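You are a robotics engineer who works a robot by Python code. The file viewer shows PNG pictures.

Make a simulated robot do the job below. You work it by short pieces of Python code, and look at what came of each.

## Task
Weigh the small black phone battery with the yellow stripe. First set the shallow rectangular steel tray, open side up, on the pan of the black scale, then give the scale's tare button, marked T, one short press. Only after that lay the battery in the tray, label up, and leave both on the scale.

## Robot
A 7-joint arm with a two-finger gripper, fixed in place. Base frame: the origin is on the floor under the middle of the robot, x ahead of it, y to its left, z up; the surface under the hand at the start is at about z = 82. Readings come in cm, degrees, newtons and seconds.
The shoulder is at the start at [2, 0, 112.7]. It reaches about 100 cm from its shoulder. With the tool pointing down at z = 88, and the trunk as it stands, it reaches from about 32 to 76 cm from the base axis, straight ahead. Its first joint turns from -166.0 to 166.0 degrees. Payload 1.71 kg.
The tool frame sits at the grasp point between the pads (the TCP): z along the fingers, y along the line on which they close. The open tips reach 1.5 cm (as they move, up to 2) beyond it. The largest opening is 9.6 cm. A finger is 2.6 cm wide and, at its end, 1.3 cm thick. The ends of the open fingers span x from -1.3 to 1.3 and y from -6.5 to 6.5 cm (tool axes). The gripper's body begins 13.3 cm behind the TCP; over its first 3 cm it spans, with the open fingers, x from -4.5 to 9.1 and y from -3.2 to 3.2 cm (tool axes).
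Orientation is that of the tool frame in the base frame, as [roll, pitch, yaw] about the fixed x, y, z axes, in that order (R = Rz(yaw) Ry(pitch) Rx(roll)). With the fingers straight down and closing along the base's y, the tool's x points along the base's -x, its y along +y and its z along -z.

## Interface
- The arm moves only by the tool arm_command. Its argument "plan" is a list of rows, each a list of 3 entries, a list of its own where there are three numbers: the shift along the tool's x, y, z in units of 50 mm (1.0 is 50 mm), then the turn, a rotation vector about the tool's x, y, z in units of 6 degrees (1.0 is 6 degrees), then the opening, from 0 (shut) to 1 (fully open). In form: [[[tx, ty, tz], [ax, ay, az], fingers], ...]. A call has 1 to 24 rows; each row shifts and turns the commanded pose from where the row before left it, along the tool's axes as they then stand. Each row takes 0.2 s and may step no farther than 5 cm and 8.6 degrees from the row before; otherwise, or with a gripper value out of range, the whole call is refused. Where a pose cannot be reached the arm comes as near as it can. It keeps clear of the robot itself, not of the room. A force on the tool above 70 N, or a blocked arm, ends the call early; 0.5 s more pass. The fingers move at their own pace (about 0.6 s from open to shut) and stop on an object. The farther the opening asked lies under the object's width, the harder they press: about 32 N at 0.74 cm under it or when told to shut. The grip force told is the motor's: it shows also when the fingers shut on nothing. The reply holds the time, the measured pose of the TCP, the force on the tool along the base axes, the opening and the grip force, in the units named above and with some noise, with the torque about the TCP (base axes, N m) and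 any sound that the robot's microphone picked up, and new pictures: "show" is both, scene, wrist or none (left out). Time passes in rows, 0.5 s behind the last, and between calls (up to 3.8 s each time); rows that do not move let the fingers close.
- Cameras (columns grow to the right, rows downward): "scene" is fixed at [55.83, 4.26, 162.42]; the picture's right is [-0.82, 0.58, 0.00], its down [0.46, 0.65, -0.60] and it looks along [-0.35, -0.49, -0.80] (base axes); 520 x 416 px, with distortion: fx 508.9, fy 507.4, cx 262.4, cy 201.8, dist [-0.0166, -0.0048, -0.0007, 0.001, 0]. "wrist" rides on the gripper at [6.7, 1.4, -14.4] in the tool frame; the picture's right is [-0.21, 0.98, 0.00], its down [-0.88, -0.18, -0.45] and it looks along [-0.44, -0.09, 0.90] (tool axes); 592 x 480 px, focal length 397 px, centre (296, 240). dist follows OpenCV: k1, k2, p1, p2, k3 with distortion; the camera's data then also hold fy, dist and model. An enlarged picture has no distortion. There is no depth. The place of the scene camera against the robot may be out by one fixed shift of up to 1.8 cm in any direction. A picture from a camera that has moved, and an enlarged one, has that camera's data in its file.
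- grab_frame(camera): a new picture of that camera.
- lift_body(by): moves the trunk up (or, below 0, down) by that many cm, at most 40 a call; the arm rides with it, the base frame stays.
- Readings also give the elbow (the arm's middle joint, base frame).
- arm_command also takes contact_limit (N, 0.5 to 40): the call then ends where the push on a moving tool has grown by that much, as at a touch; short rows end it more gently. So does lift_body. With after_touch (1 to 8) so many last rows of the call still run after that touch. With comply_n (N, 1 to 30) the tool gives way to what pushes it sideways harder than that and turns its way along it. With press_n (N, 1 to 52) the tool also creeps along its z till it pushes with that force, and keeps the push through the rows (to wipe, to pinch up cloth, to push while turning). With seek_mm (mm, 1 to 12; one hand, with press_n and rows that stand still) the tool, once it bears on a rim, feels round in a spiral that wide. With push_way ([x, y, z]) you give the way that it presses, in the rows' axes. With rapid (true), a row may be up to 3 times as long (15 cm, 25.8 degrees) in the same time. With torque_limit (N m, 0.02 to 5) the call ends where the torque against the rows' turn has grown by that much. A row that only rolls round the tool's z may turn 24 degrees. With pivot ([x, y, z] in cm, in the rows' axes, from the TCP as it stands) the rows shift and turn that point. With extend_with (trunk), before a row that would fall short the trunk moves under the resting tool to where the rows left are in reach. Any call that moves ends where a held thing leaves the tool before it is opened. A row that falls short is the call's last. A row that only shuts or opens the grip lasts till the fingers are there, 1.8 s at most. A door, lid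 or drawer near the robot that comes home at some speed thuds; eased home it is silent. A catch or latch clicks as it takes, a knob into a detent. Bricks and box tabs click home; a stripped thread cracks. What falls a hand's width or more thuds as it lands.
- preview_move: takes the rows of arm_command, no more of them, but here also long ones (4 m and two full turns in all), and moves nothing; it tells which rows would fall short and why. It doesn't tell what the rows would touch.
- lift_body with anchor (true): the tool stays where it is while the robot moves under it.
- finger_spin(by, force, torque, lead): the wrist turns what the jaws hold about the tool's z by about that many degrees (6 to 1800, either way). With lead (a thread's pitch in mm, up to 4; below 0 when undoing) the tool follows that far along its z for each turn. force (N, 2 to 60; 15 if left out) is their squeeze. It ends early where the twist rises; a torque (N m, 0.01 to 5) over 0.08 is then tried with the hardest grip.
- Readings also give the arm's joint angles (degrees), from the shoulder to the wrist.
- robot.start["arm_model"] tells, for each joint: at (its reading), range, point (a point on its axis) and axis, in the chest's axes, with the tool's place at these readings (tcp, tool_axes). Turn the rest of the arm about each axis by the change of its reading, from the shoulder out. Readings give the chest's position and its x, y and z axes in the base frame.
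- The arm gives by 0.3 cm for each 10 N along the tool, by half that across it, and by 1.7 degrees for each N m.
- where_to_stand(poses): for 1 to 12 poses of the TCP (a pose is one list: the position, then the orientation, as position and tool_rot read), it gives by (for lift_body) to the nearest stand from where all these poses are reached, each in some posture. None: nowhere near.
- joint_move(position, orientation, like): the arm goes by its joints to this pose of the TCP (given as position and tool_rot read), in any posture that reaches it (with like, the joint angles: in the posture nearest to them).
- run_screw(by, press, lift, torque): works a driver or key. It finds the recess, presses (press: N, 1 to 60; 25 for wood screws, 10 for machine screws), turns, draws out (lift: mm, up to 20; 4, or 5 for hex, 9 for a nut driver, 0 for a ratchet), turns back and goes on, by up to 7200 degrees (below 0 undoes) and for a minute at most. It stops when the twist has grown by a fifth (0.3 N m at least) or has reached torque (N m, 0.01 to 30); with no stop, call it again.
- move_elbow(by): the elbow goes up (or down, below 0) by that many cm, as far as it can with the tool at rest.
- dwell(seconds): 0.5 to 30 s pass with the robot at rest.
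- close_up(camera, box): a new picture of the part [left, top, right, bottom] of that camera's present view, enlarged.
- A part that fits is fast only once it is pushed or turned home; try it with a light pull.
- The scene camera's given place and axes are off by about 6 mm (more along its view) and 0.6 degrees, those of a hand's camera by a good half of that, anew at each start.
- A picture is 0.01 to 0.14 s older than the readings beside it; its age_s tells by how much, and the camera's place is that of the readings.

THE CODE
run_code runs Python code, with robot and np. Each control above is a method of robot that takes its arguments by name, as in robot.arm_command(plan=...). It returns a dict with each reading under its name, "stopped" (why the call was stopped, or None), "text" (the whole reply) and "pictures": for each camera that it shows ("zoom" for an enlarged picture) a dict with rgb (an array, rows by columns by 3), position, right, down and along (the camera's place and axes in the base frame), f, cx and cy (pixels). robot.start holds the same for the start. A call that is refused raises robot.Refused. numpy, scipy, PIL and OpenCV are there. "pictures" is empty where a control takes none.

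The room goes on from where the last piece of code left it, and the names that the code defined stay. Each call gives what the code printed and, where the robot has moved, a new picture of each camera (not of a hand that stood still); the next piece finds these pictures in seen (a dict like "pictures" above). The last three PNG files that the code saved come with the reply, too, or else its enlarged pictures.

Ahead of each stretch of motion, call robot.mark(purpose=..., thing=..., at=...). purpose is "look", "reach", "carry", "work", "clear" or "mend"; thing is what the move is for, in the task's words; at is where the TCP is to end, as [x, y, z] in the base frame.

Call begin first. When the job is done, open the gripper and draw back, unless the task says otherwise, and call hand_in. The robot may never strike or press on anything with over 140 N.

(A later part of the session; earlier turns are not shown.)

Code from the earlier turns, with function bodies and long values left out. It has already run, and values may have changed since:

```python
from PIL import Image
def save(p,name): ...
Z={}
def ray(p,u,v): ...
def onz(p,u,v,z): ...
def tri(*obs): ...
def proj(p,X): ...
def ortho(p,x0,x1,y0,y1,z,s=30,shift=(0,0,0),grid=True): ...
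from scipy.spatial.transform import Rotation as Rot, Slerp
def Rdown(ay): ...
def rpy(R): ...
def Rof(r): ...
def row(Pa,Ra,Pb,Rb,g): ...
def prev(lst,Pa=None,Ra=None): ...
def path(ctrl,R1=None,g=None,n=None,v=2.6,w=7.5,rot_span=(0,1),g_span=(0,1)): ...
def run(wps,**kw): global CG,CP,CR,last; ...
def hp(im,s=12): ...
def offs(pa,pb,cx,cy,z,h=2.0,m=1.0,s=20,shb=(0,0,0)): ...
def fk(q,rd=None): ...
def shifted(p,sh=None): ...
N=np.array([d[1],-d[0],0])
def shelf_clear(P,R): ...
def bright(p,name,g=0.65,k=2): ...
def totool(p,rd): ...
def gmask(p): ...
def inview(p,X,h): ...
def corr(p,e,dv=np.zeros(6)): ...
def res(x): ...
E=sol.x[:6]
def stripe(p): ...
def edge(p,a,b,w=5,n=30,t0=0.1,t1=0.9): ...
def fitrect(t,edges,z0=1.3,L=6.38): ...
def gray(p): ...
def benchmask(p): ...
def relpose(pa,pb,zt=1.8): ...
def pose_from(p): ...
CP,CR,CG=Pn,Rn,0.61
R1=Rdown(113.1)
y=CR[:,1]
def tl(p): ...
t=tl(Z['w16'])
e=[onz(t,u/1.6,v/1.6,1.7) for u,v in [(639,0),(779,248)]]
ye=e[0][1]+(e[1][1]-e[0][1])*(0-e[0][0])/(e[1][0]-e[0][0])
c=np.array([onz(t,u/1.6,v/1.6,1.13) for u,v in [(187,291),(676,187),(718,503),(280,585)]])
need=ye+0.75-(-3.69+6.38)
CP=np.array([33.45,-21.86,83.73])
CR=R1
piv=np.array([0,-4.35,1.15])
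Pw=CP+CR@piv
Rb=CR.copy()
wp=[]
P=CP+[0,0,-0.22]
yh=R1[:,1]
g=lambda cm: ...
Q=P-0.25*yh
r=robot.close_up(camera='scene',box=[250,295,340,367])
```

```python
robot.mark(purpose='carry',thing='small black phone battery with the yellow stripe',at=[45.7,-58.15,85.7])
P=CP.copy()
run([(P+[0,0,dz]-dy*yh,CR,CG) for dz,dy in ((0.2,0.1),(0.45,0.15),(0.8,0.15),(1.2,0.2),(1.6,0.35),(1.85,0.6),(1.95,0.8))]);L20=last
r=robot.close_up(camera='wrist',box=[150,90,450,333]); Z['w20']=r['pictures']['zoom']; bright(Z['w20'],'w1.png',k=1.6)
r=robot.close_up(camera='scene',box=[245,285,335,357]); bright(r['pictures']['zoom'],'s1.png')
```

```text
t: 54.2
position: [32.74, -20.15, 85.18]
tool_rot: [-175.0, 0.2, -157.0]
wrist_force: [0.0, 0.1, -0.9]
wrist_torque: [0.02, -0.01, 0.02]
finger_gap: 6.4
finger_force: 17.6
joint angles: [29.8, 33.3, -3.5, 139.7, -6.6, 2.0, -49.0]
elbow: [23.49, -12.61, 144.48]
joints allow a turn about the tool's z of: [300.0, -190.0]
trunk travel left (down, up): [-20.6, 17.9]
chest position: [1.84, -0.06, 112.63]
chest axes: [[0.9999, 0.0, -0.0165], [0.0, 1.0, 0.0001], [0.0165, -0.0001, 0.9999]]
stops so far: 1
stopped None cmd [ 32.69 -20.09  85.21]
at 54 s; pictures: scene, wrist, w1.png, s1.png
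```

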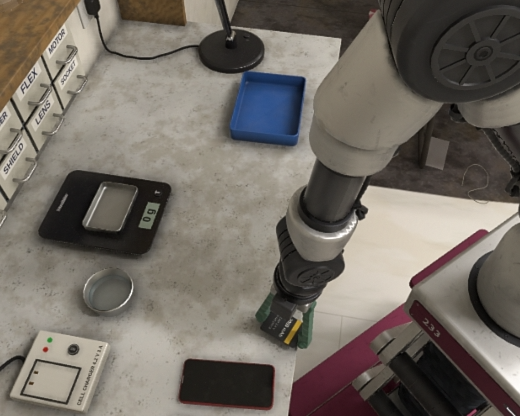

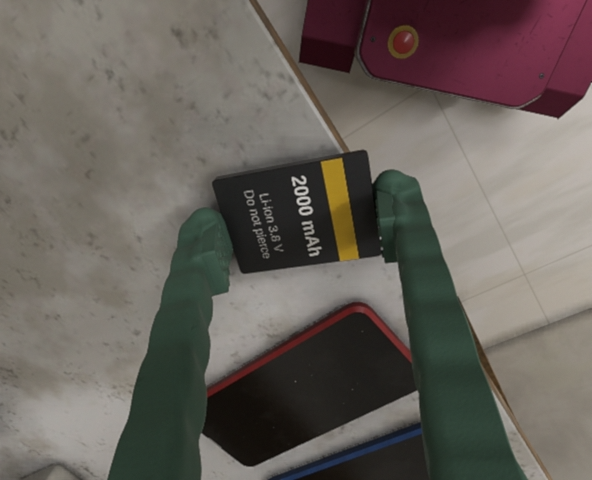

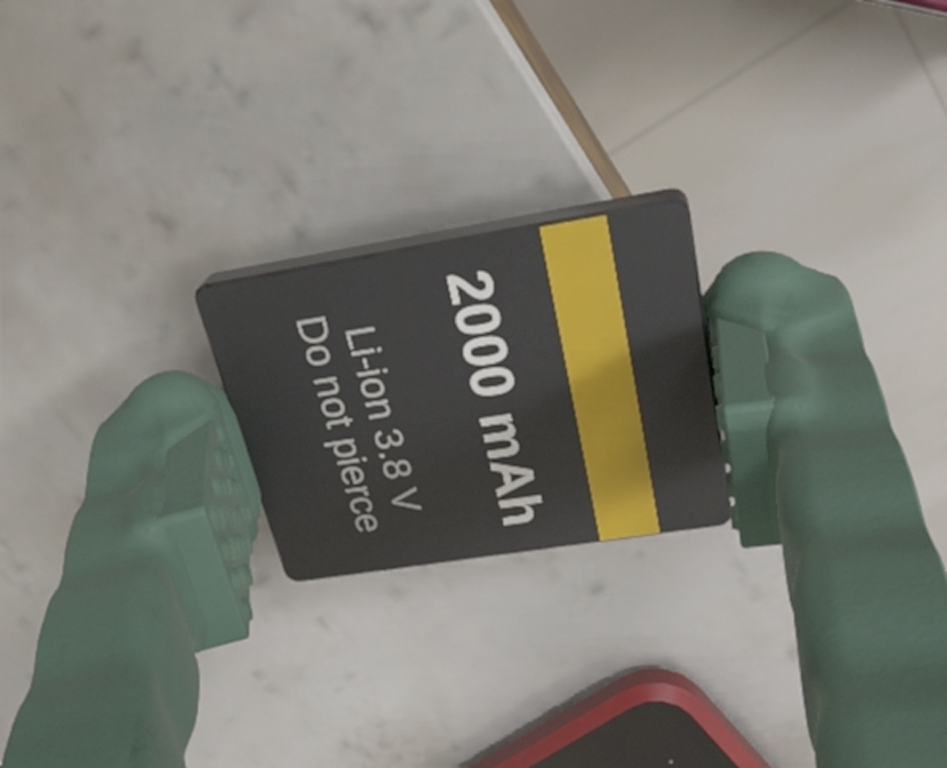

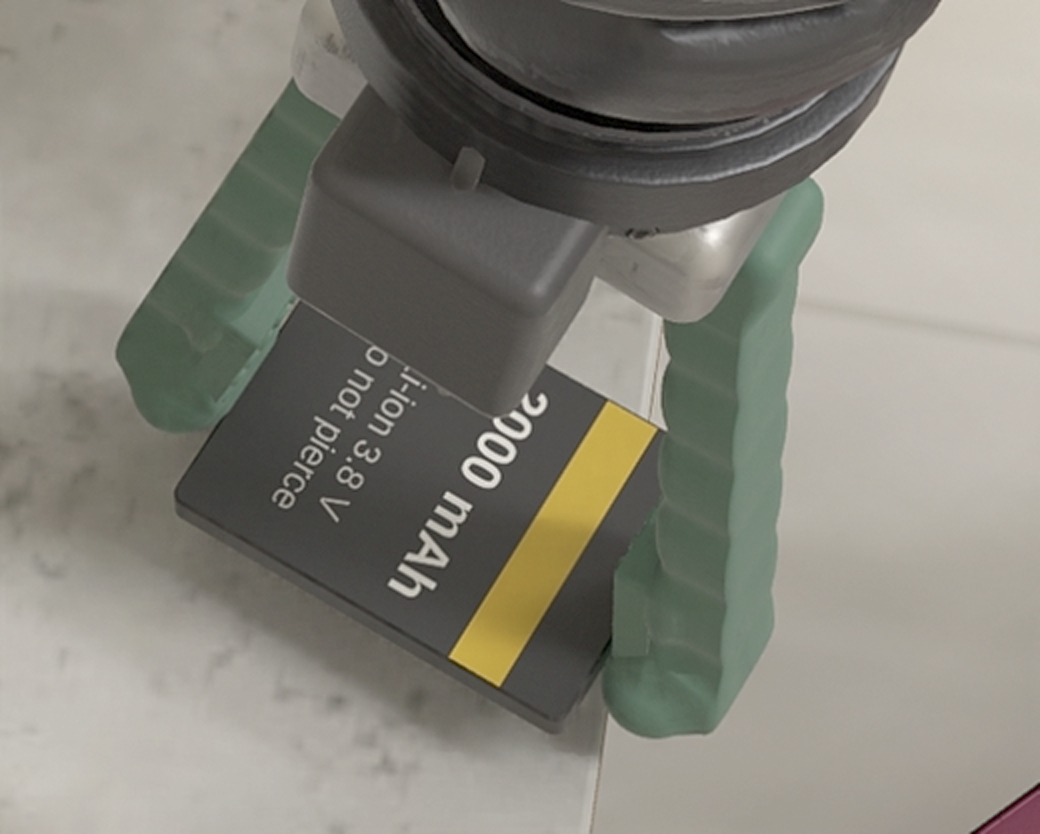

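```python
robot.mark(purpose='carry',thing='small black phone battery with the yellow stripe',at=[45.6,-58.05,85.7])
PT2=np.array([45.55,-58.0])
wp=path([[33.8,-23,88.3],[38,-36,88.3],[43,-52,88.0],[*PT2,87.7]],Rdown(45),n=24,rot_span=(0.05,0.85))
print([round(float(shelf_clear(P,R)),1) for P,R,g_ in wp][-10:],[round(float(w[0][2]),1) for w in wp])
prev([(w[0],w[1]) for w in wp])
run(wp);L21=last
r=robot.close_up(camera='wrist',box=[120,60,480,352]); Z['w21']=r['pictures']['zoom']; bright(Z['w21'],'w1.png',k=1.6)
r=robot.close_up(camera='scene',box=[65,160,165,240]); Z['s21']=r['pictures']['zoom'];bright(Z['s21'],'s1.png')
t=tl(Z['w21']);zr=pose_from(Z['w21'])[0][2]-85.2
Image.fromarray(ortho(t,-7,7,-8,8,zr,s=50)).save('o1.png')
```

```text
[12.1, 10.1, 8.1, 6.2, 4.5, 3.3, 2.5, 2.0, 1.7, 1.6] [85.3, 85.7, 86.1, 86.5, 86.9, 87.3, 87.5, 87.7, 87.8, 87.9, 88.0, 88.0, 88.0, 88.0, 88.0, 88.0, 88.0, 87.9, 87.9, 87.8, 87.8, 87.7, 87.7, 87.7]
every row is in reach
t: 59.3
position: [45.51, -58.11, 87.66]
tool_rot: [-179.9, 0.3, 135.0]
wrist_force: [-0.5, -0.3, -0.8]
wrist_torque: [0.01, 0.03, 0.02]
finger_gap: 6.4
finger_force: 17.1
joint angles: [50.0, 69.0, -12.6, 44.5, 13.6, 66.8, -14.9]
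elbow: [26.2, -30.79, 123.42]
joints allow a turn about the tool's z of: [190.0, -170.0]
trunk travel left (down, up): [-20.6, 17.9]
chest position: [1.86, -0.07, 112.63]
chest axes: [[0.9999, 0.0, -0.0167], [0.0, 1.0, 0.0002], [0.0167, -0.0002, 0.9999]]
stops so far: 1
stopped None cmd [ 45.55 -58.    87.7 ]
at 59 s; pictures: scene, wrist, w1.png, s1.png, o1.png
```

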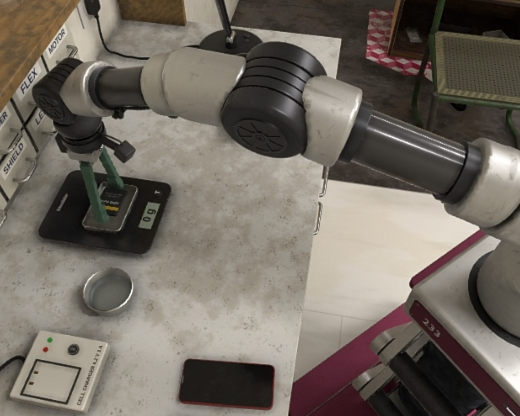

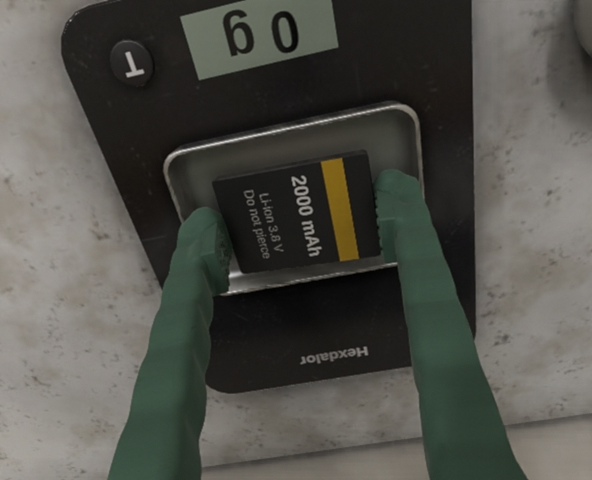

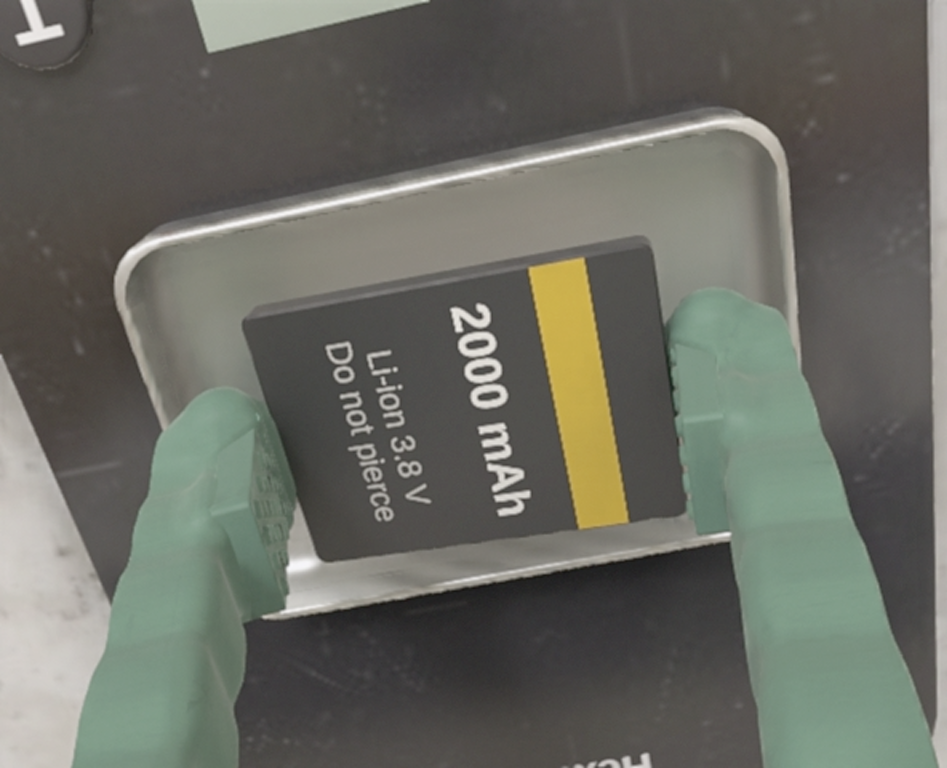

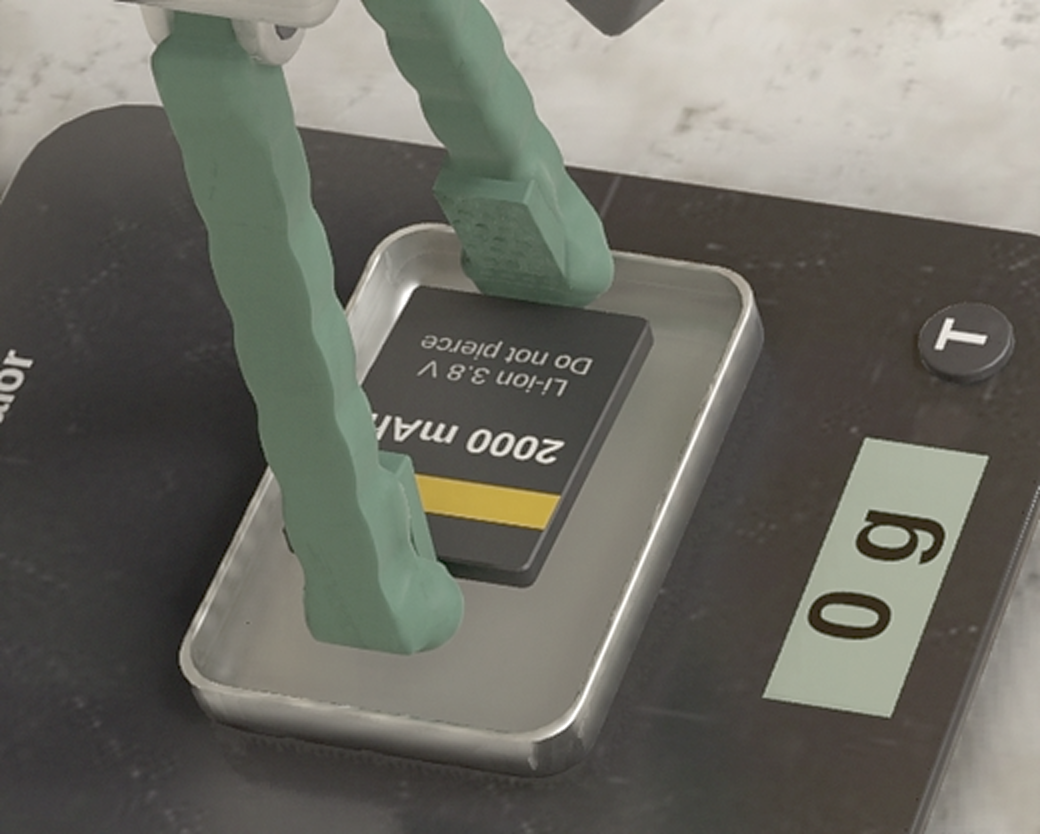

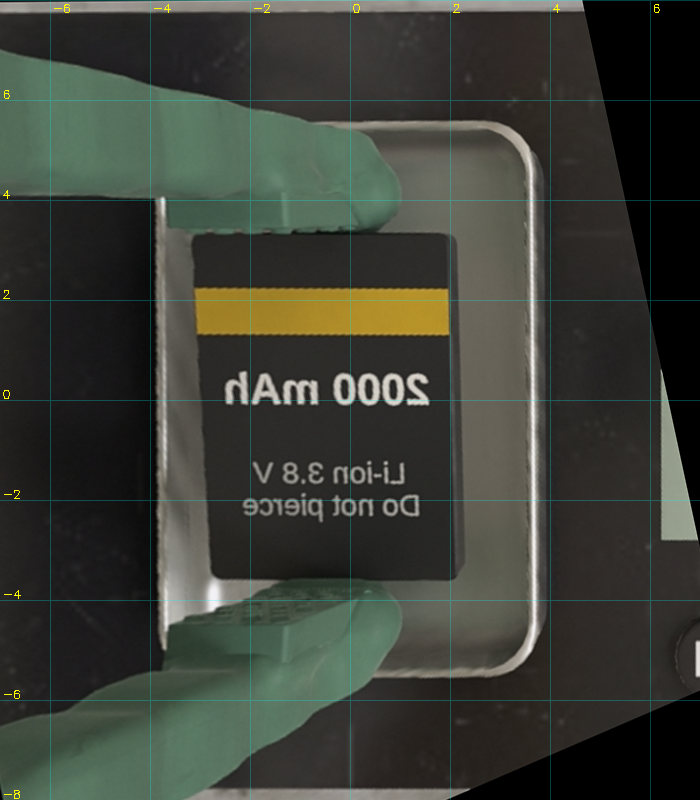

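```python
xy=CP[:2]+(CR@np.array([-0.07,0.0,0]))[:2]
robot.mark(purpose='carry',thing='small black phone battery with the yellow stripe',at=[float(xy[0]),float(xy[1]),85.65])
zs=[87.5,87.15,86.75,86.4,86.15]+list(np.arange(86.0,85.15,-0.1))
run([(np.array([*xy,z]),CR,CG) for z in zs],contact_limit=1.8);L22=last
r=robot.close_up(camera='wrist',box=[120,60,480,352]); Z['w22']=r['pictures']['zoom']; bright(Z['w22'],'w1.png',k=1.6)
r=robot.close_up(camera='scene',box=[65,160,165,240]); Z['s22']=r['pictures']['zoom'];bright(Z['s22'],'s1.png')
t=tl(Z['w22']);zr=pose_from(Z['w22'])[0][2]-85.2
Image.fromarray(ortho(t,-7,7,-8,8,zr,s=50)).save('o1.png')
```

```text
t: 61.3
position: [45.57, -58.08, 86.03]
tool_rot: [-179.9, 0.3, 135.0]
wrist_force: [0.1, 0.8, 0.1]
wrist_torque: [0.02, -0.02, 0.04]
finger_gap: 6.4
finger_force: 17.7
joint angles: [50.0, 70.1, -12.4, 45.0, 13.7, 65.2, -14.9]
elbow: [26.33, -30.55, 123.07]
joints allow a turn about the tool's z of: [190.0, -170.0]
trunk travel left (down, up): [-20.6, 17.9]
chest position: [1.85, -0.06, 112.63]
chest axes: [[0.9999, 0.0, -0.0166], [0.0, 1.0, 0.0], [0.0166, 0.0, 0.9999]]
stops so far: 1
stopped in row 8: the force on the tool changed by as much as was asked; the commanded pose now lies on the row's line, as far along as the tool got
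stopped stopped in row 8: the force on the tool changed by as much as was asked; the commanded pose now lies on the row's line, as far along as the tool got cmd [ 45.57 -58.08  86.03]
at 61 s; pictures: scene, wrist, w1.png, s1.png, o1.png
```

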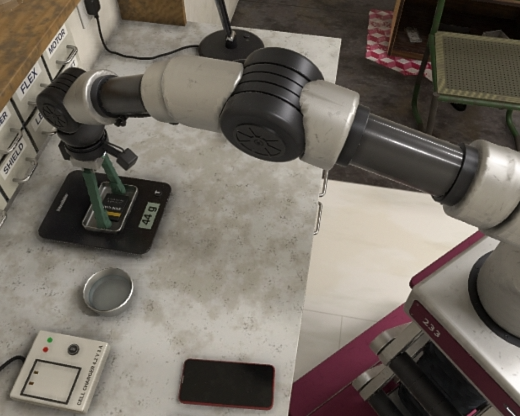

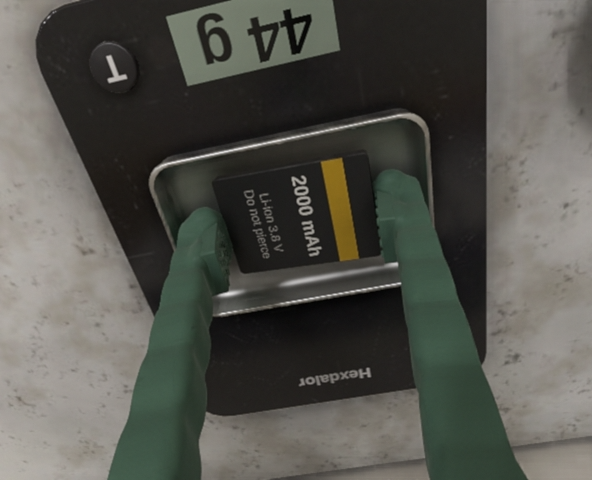

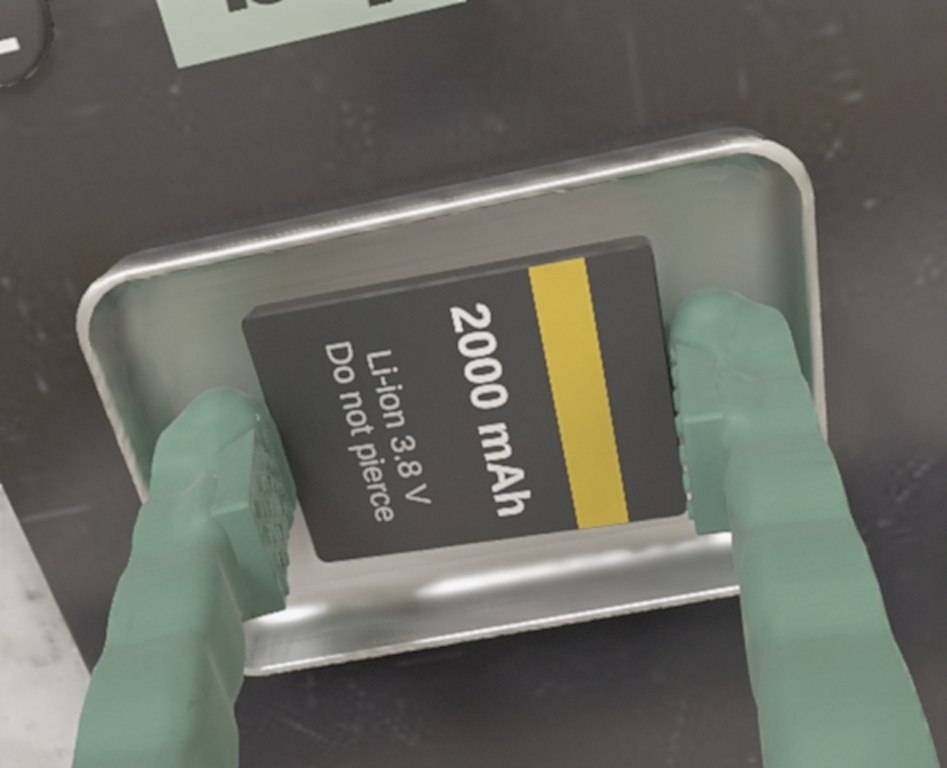

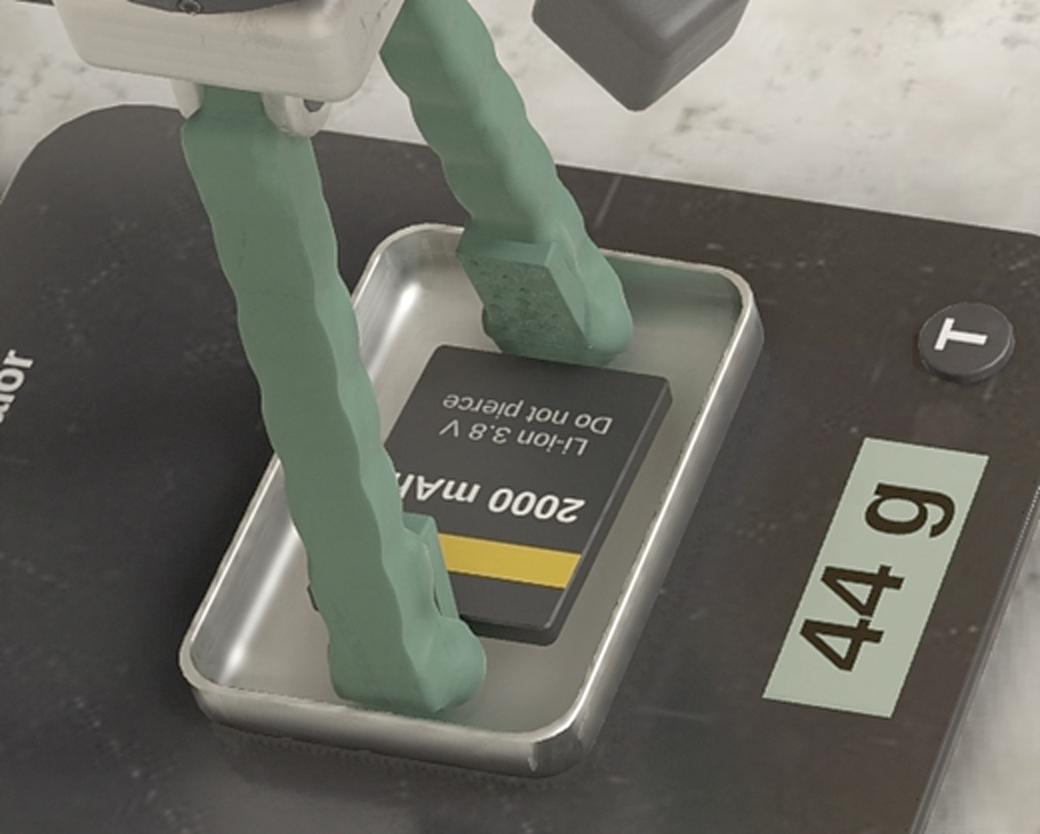

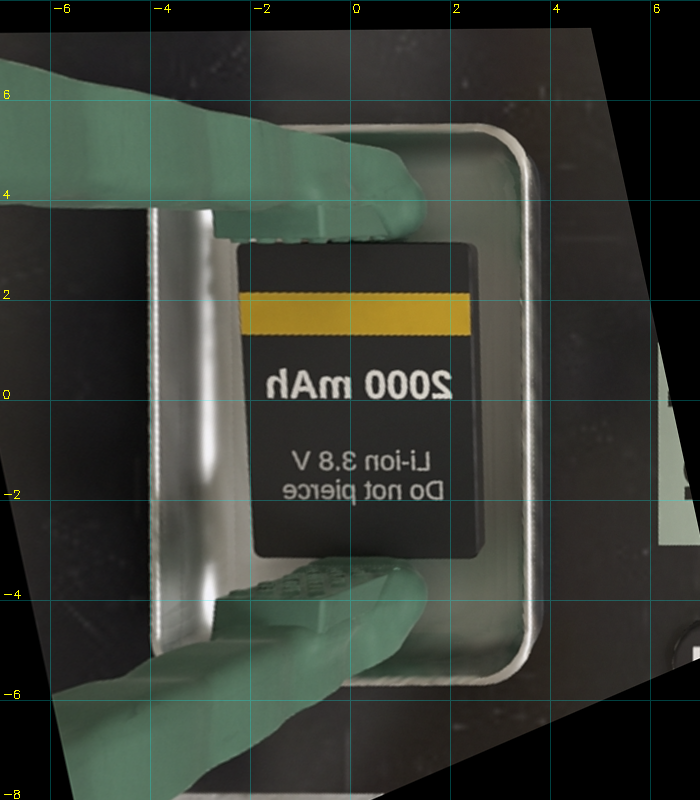

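```python
CR=Rdown(45);P=CP.copy()
robot.mark(purpose='clear',thing='small black phone battery with the yellow stripe',at=[float(P[0]),float(P[1]),87.7])
wp=[(P,CR,g(6.25)),(P,CR,g(6.58)),(P,CR,g(6.9)),(P,CR,g(6.9)),(P,CR,g(6.9))]+[(P+[0,0,dz],CR,g(6.9)) for dz in (0.15,0.5,1.0,1.45,1.7)]
run(wp);L23=last
r=robot.close_up(camera='scene',box=[65,160,165,240]); Z['s23']=r['pictures']['zoom'];bright(Z['s23'],'s1.png')
```

```text
t: 64.0
position: [45.5, -58.09, 87.75]
tool_rot: [179.8, -0.1, 135.0]
wrist_force: [0.6, 1.2, 0.2]
wrist_torque: [0.02, -0.03, -0.03]
finger_gap: 6.85
finger_force: 0.0
joint angles: [50.2, 69.1, -12.4, 44.3, 13.5, 67.2, -14.9]
elbow: [26.26, -30.27, 123.58]
joints allow a turn about the tool's z of: [190.0, -170.0]
trunk travel left (down, up): [-20.6, 17.9]
chest position: [1.85, -0.07, 112.63]
chest axes: [[0.9999, 0.0, -0.0166], [0.0, 1.0, 0.0001], [0.0166, -0.0001, 0.9999]]
stops so far: 1
stopped None cmd [ 45.57 -58.08  87.73]
at 64 s; pictures: scene, wrist, s1.png
```

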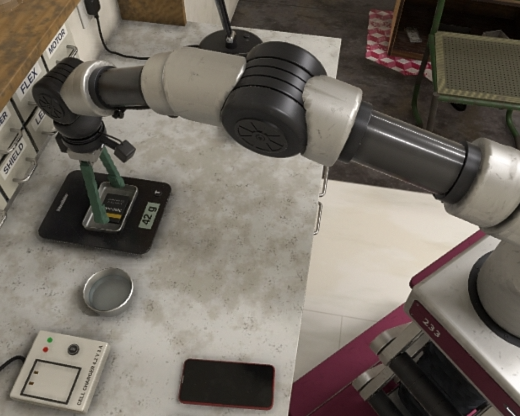

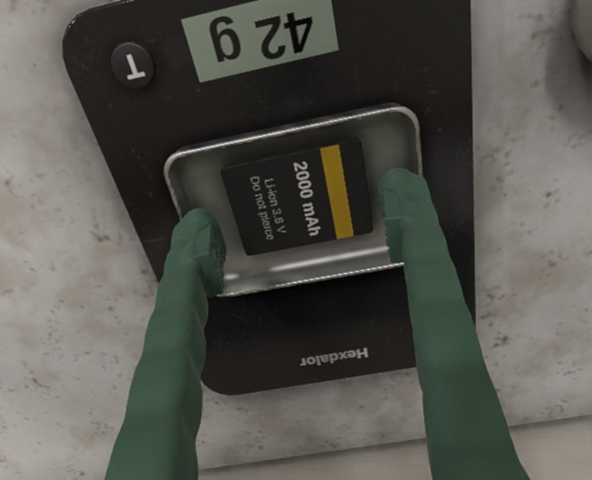

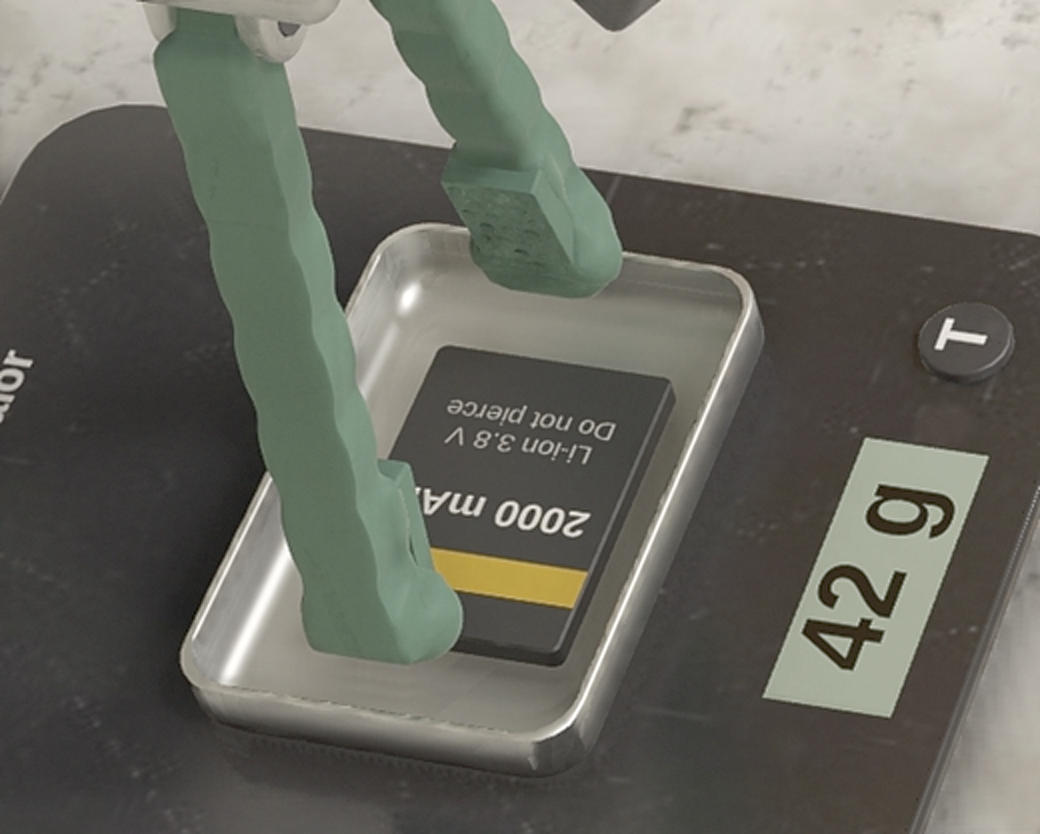

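```python
robot.mark(purpose='clear',thing='small black phone battery with the yellow stripe',at=[32.5,-45,99])
wp=path([CP-6*N+[0,0,0.8],CP-13*N+[0,0,3],[32.5,-45,99]],g=1.0,n=14,g_span=(0.25,0.8))
print([round(float(shelf_clear(P,R)),1) for P,R,g_ in wp])
run(wp)
r=robot.close_up(camera='scene',box=[25,150,185,278]); bright(r['pictures']['zoom'],'s1.png',g=0.8)
r=robot.close_up(camera='scene',box=[0,0,180,144]); bright(r['pictures']['zoom'],'s2.png',g=0.6)
```

```text
[1.7, 2.1, 3.0, 4.5, 6.1, 7.8, 9.6, 11.3, 12.9, 14.2, 15.2, 16.0, 16.4, 16.6]
t: 67.2
position: [32.52, -44.91, 99.09]
tool_rot: [179.9, 0.0, 135.0]
wrist_force: [0.1, -1.3, -0.6]
wrist_torque: [-0.01, 0.01, -0.01]
finger_gap: 9.48
finger_force: 0.1
joint angles: [47.7, 33.6, -14.1, 97.7, 11.3, 49.5, -21.8]
elbow: [18.28, -19.3, 144.02]
joints allow a turn about the tool's z of: [230.0, -210.0]
trunk travel left (down, up): [-20.6, 17.9]
chest position: [1.85, -0.06, 112.63]
chest axes: [[0.9999, 0.0, -0.0166], [0.0, 1.0, 0.0001], [0.0166, -0.0001, 0.9999]]
stops so far: 1
stopped None cmd [ 32.5 -45.   99. ]
at 67 s; pictures: scene, wrist, s1.png, s2.png
```

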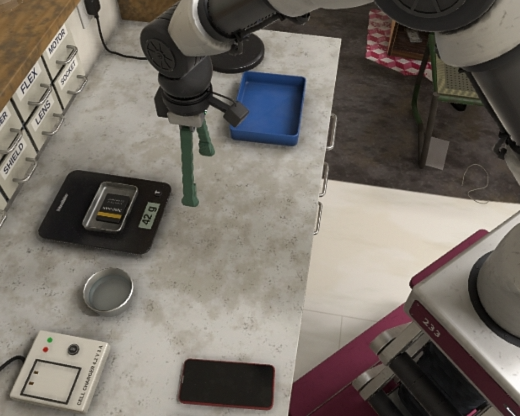

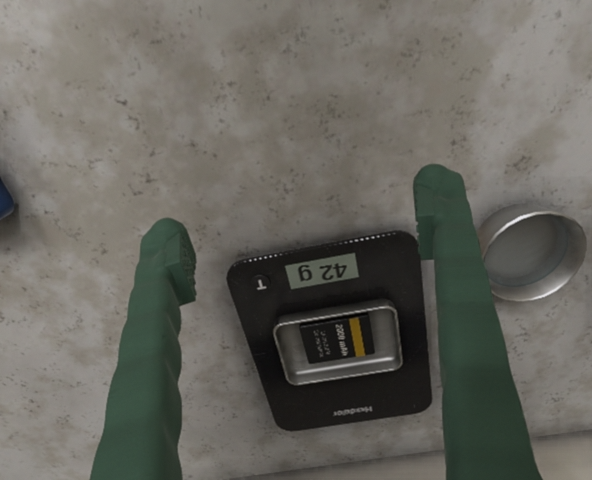

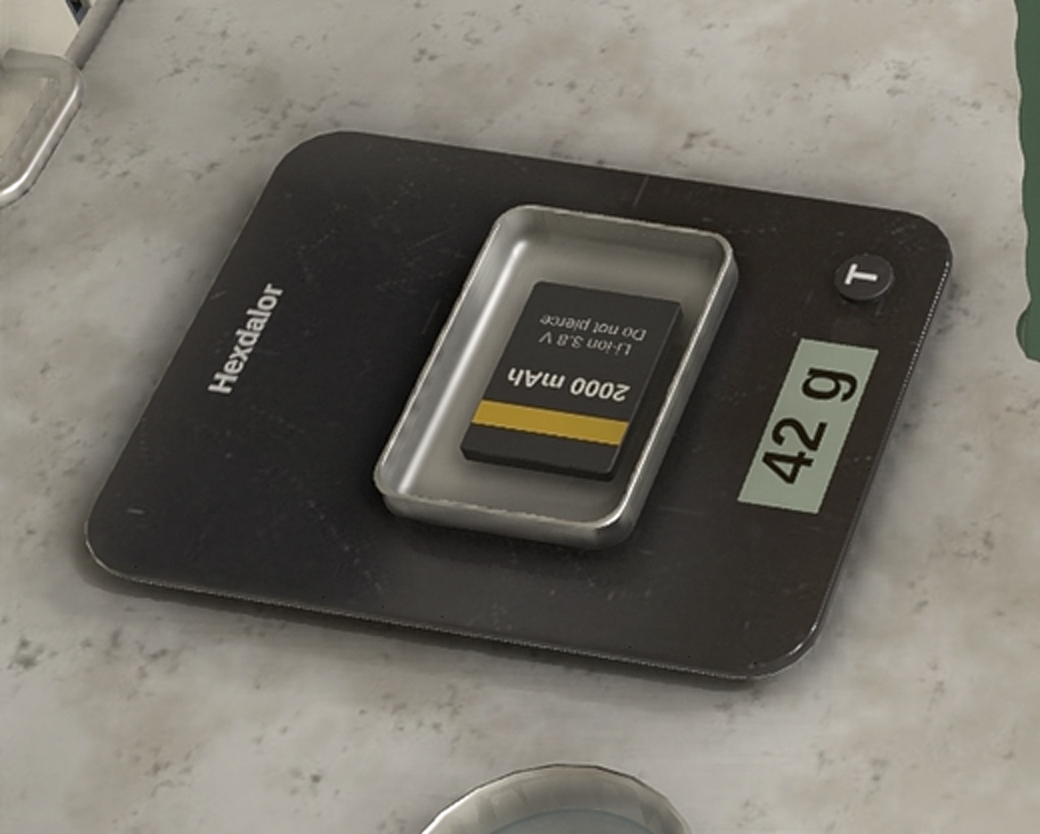

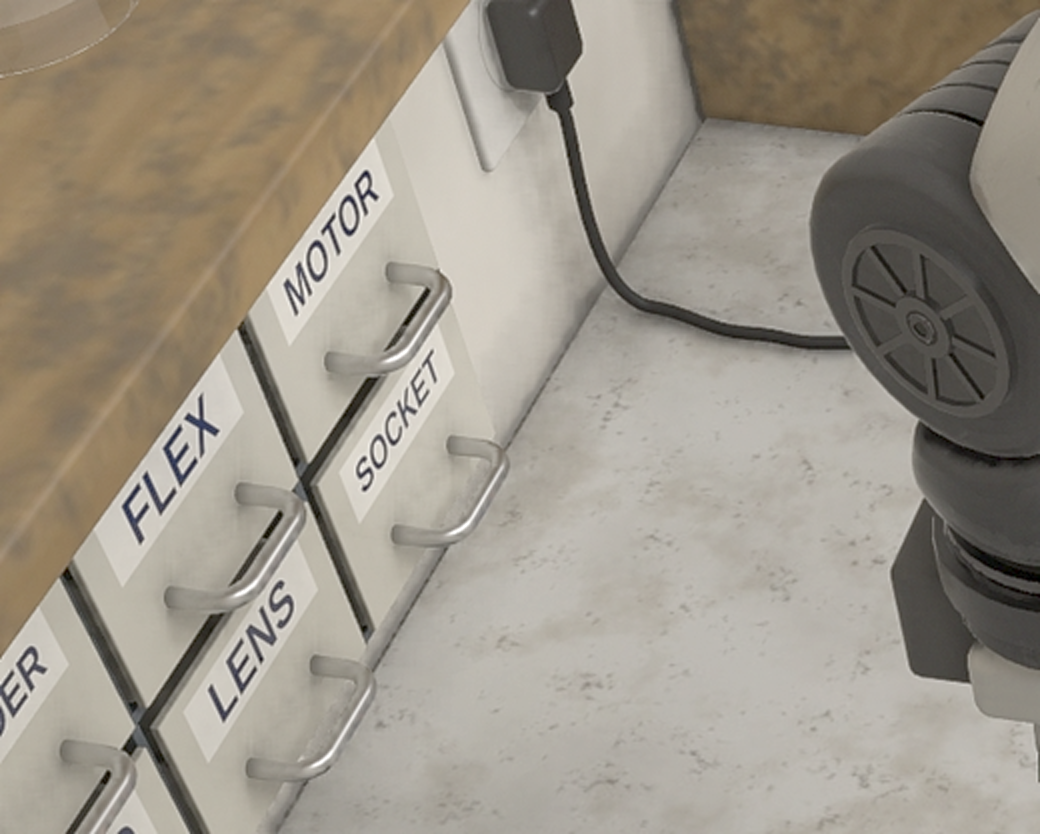

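Request:
hand_in()

```text
Handed in.
```

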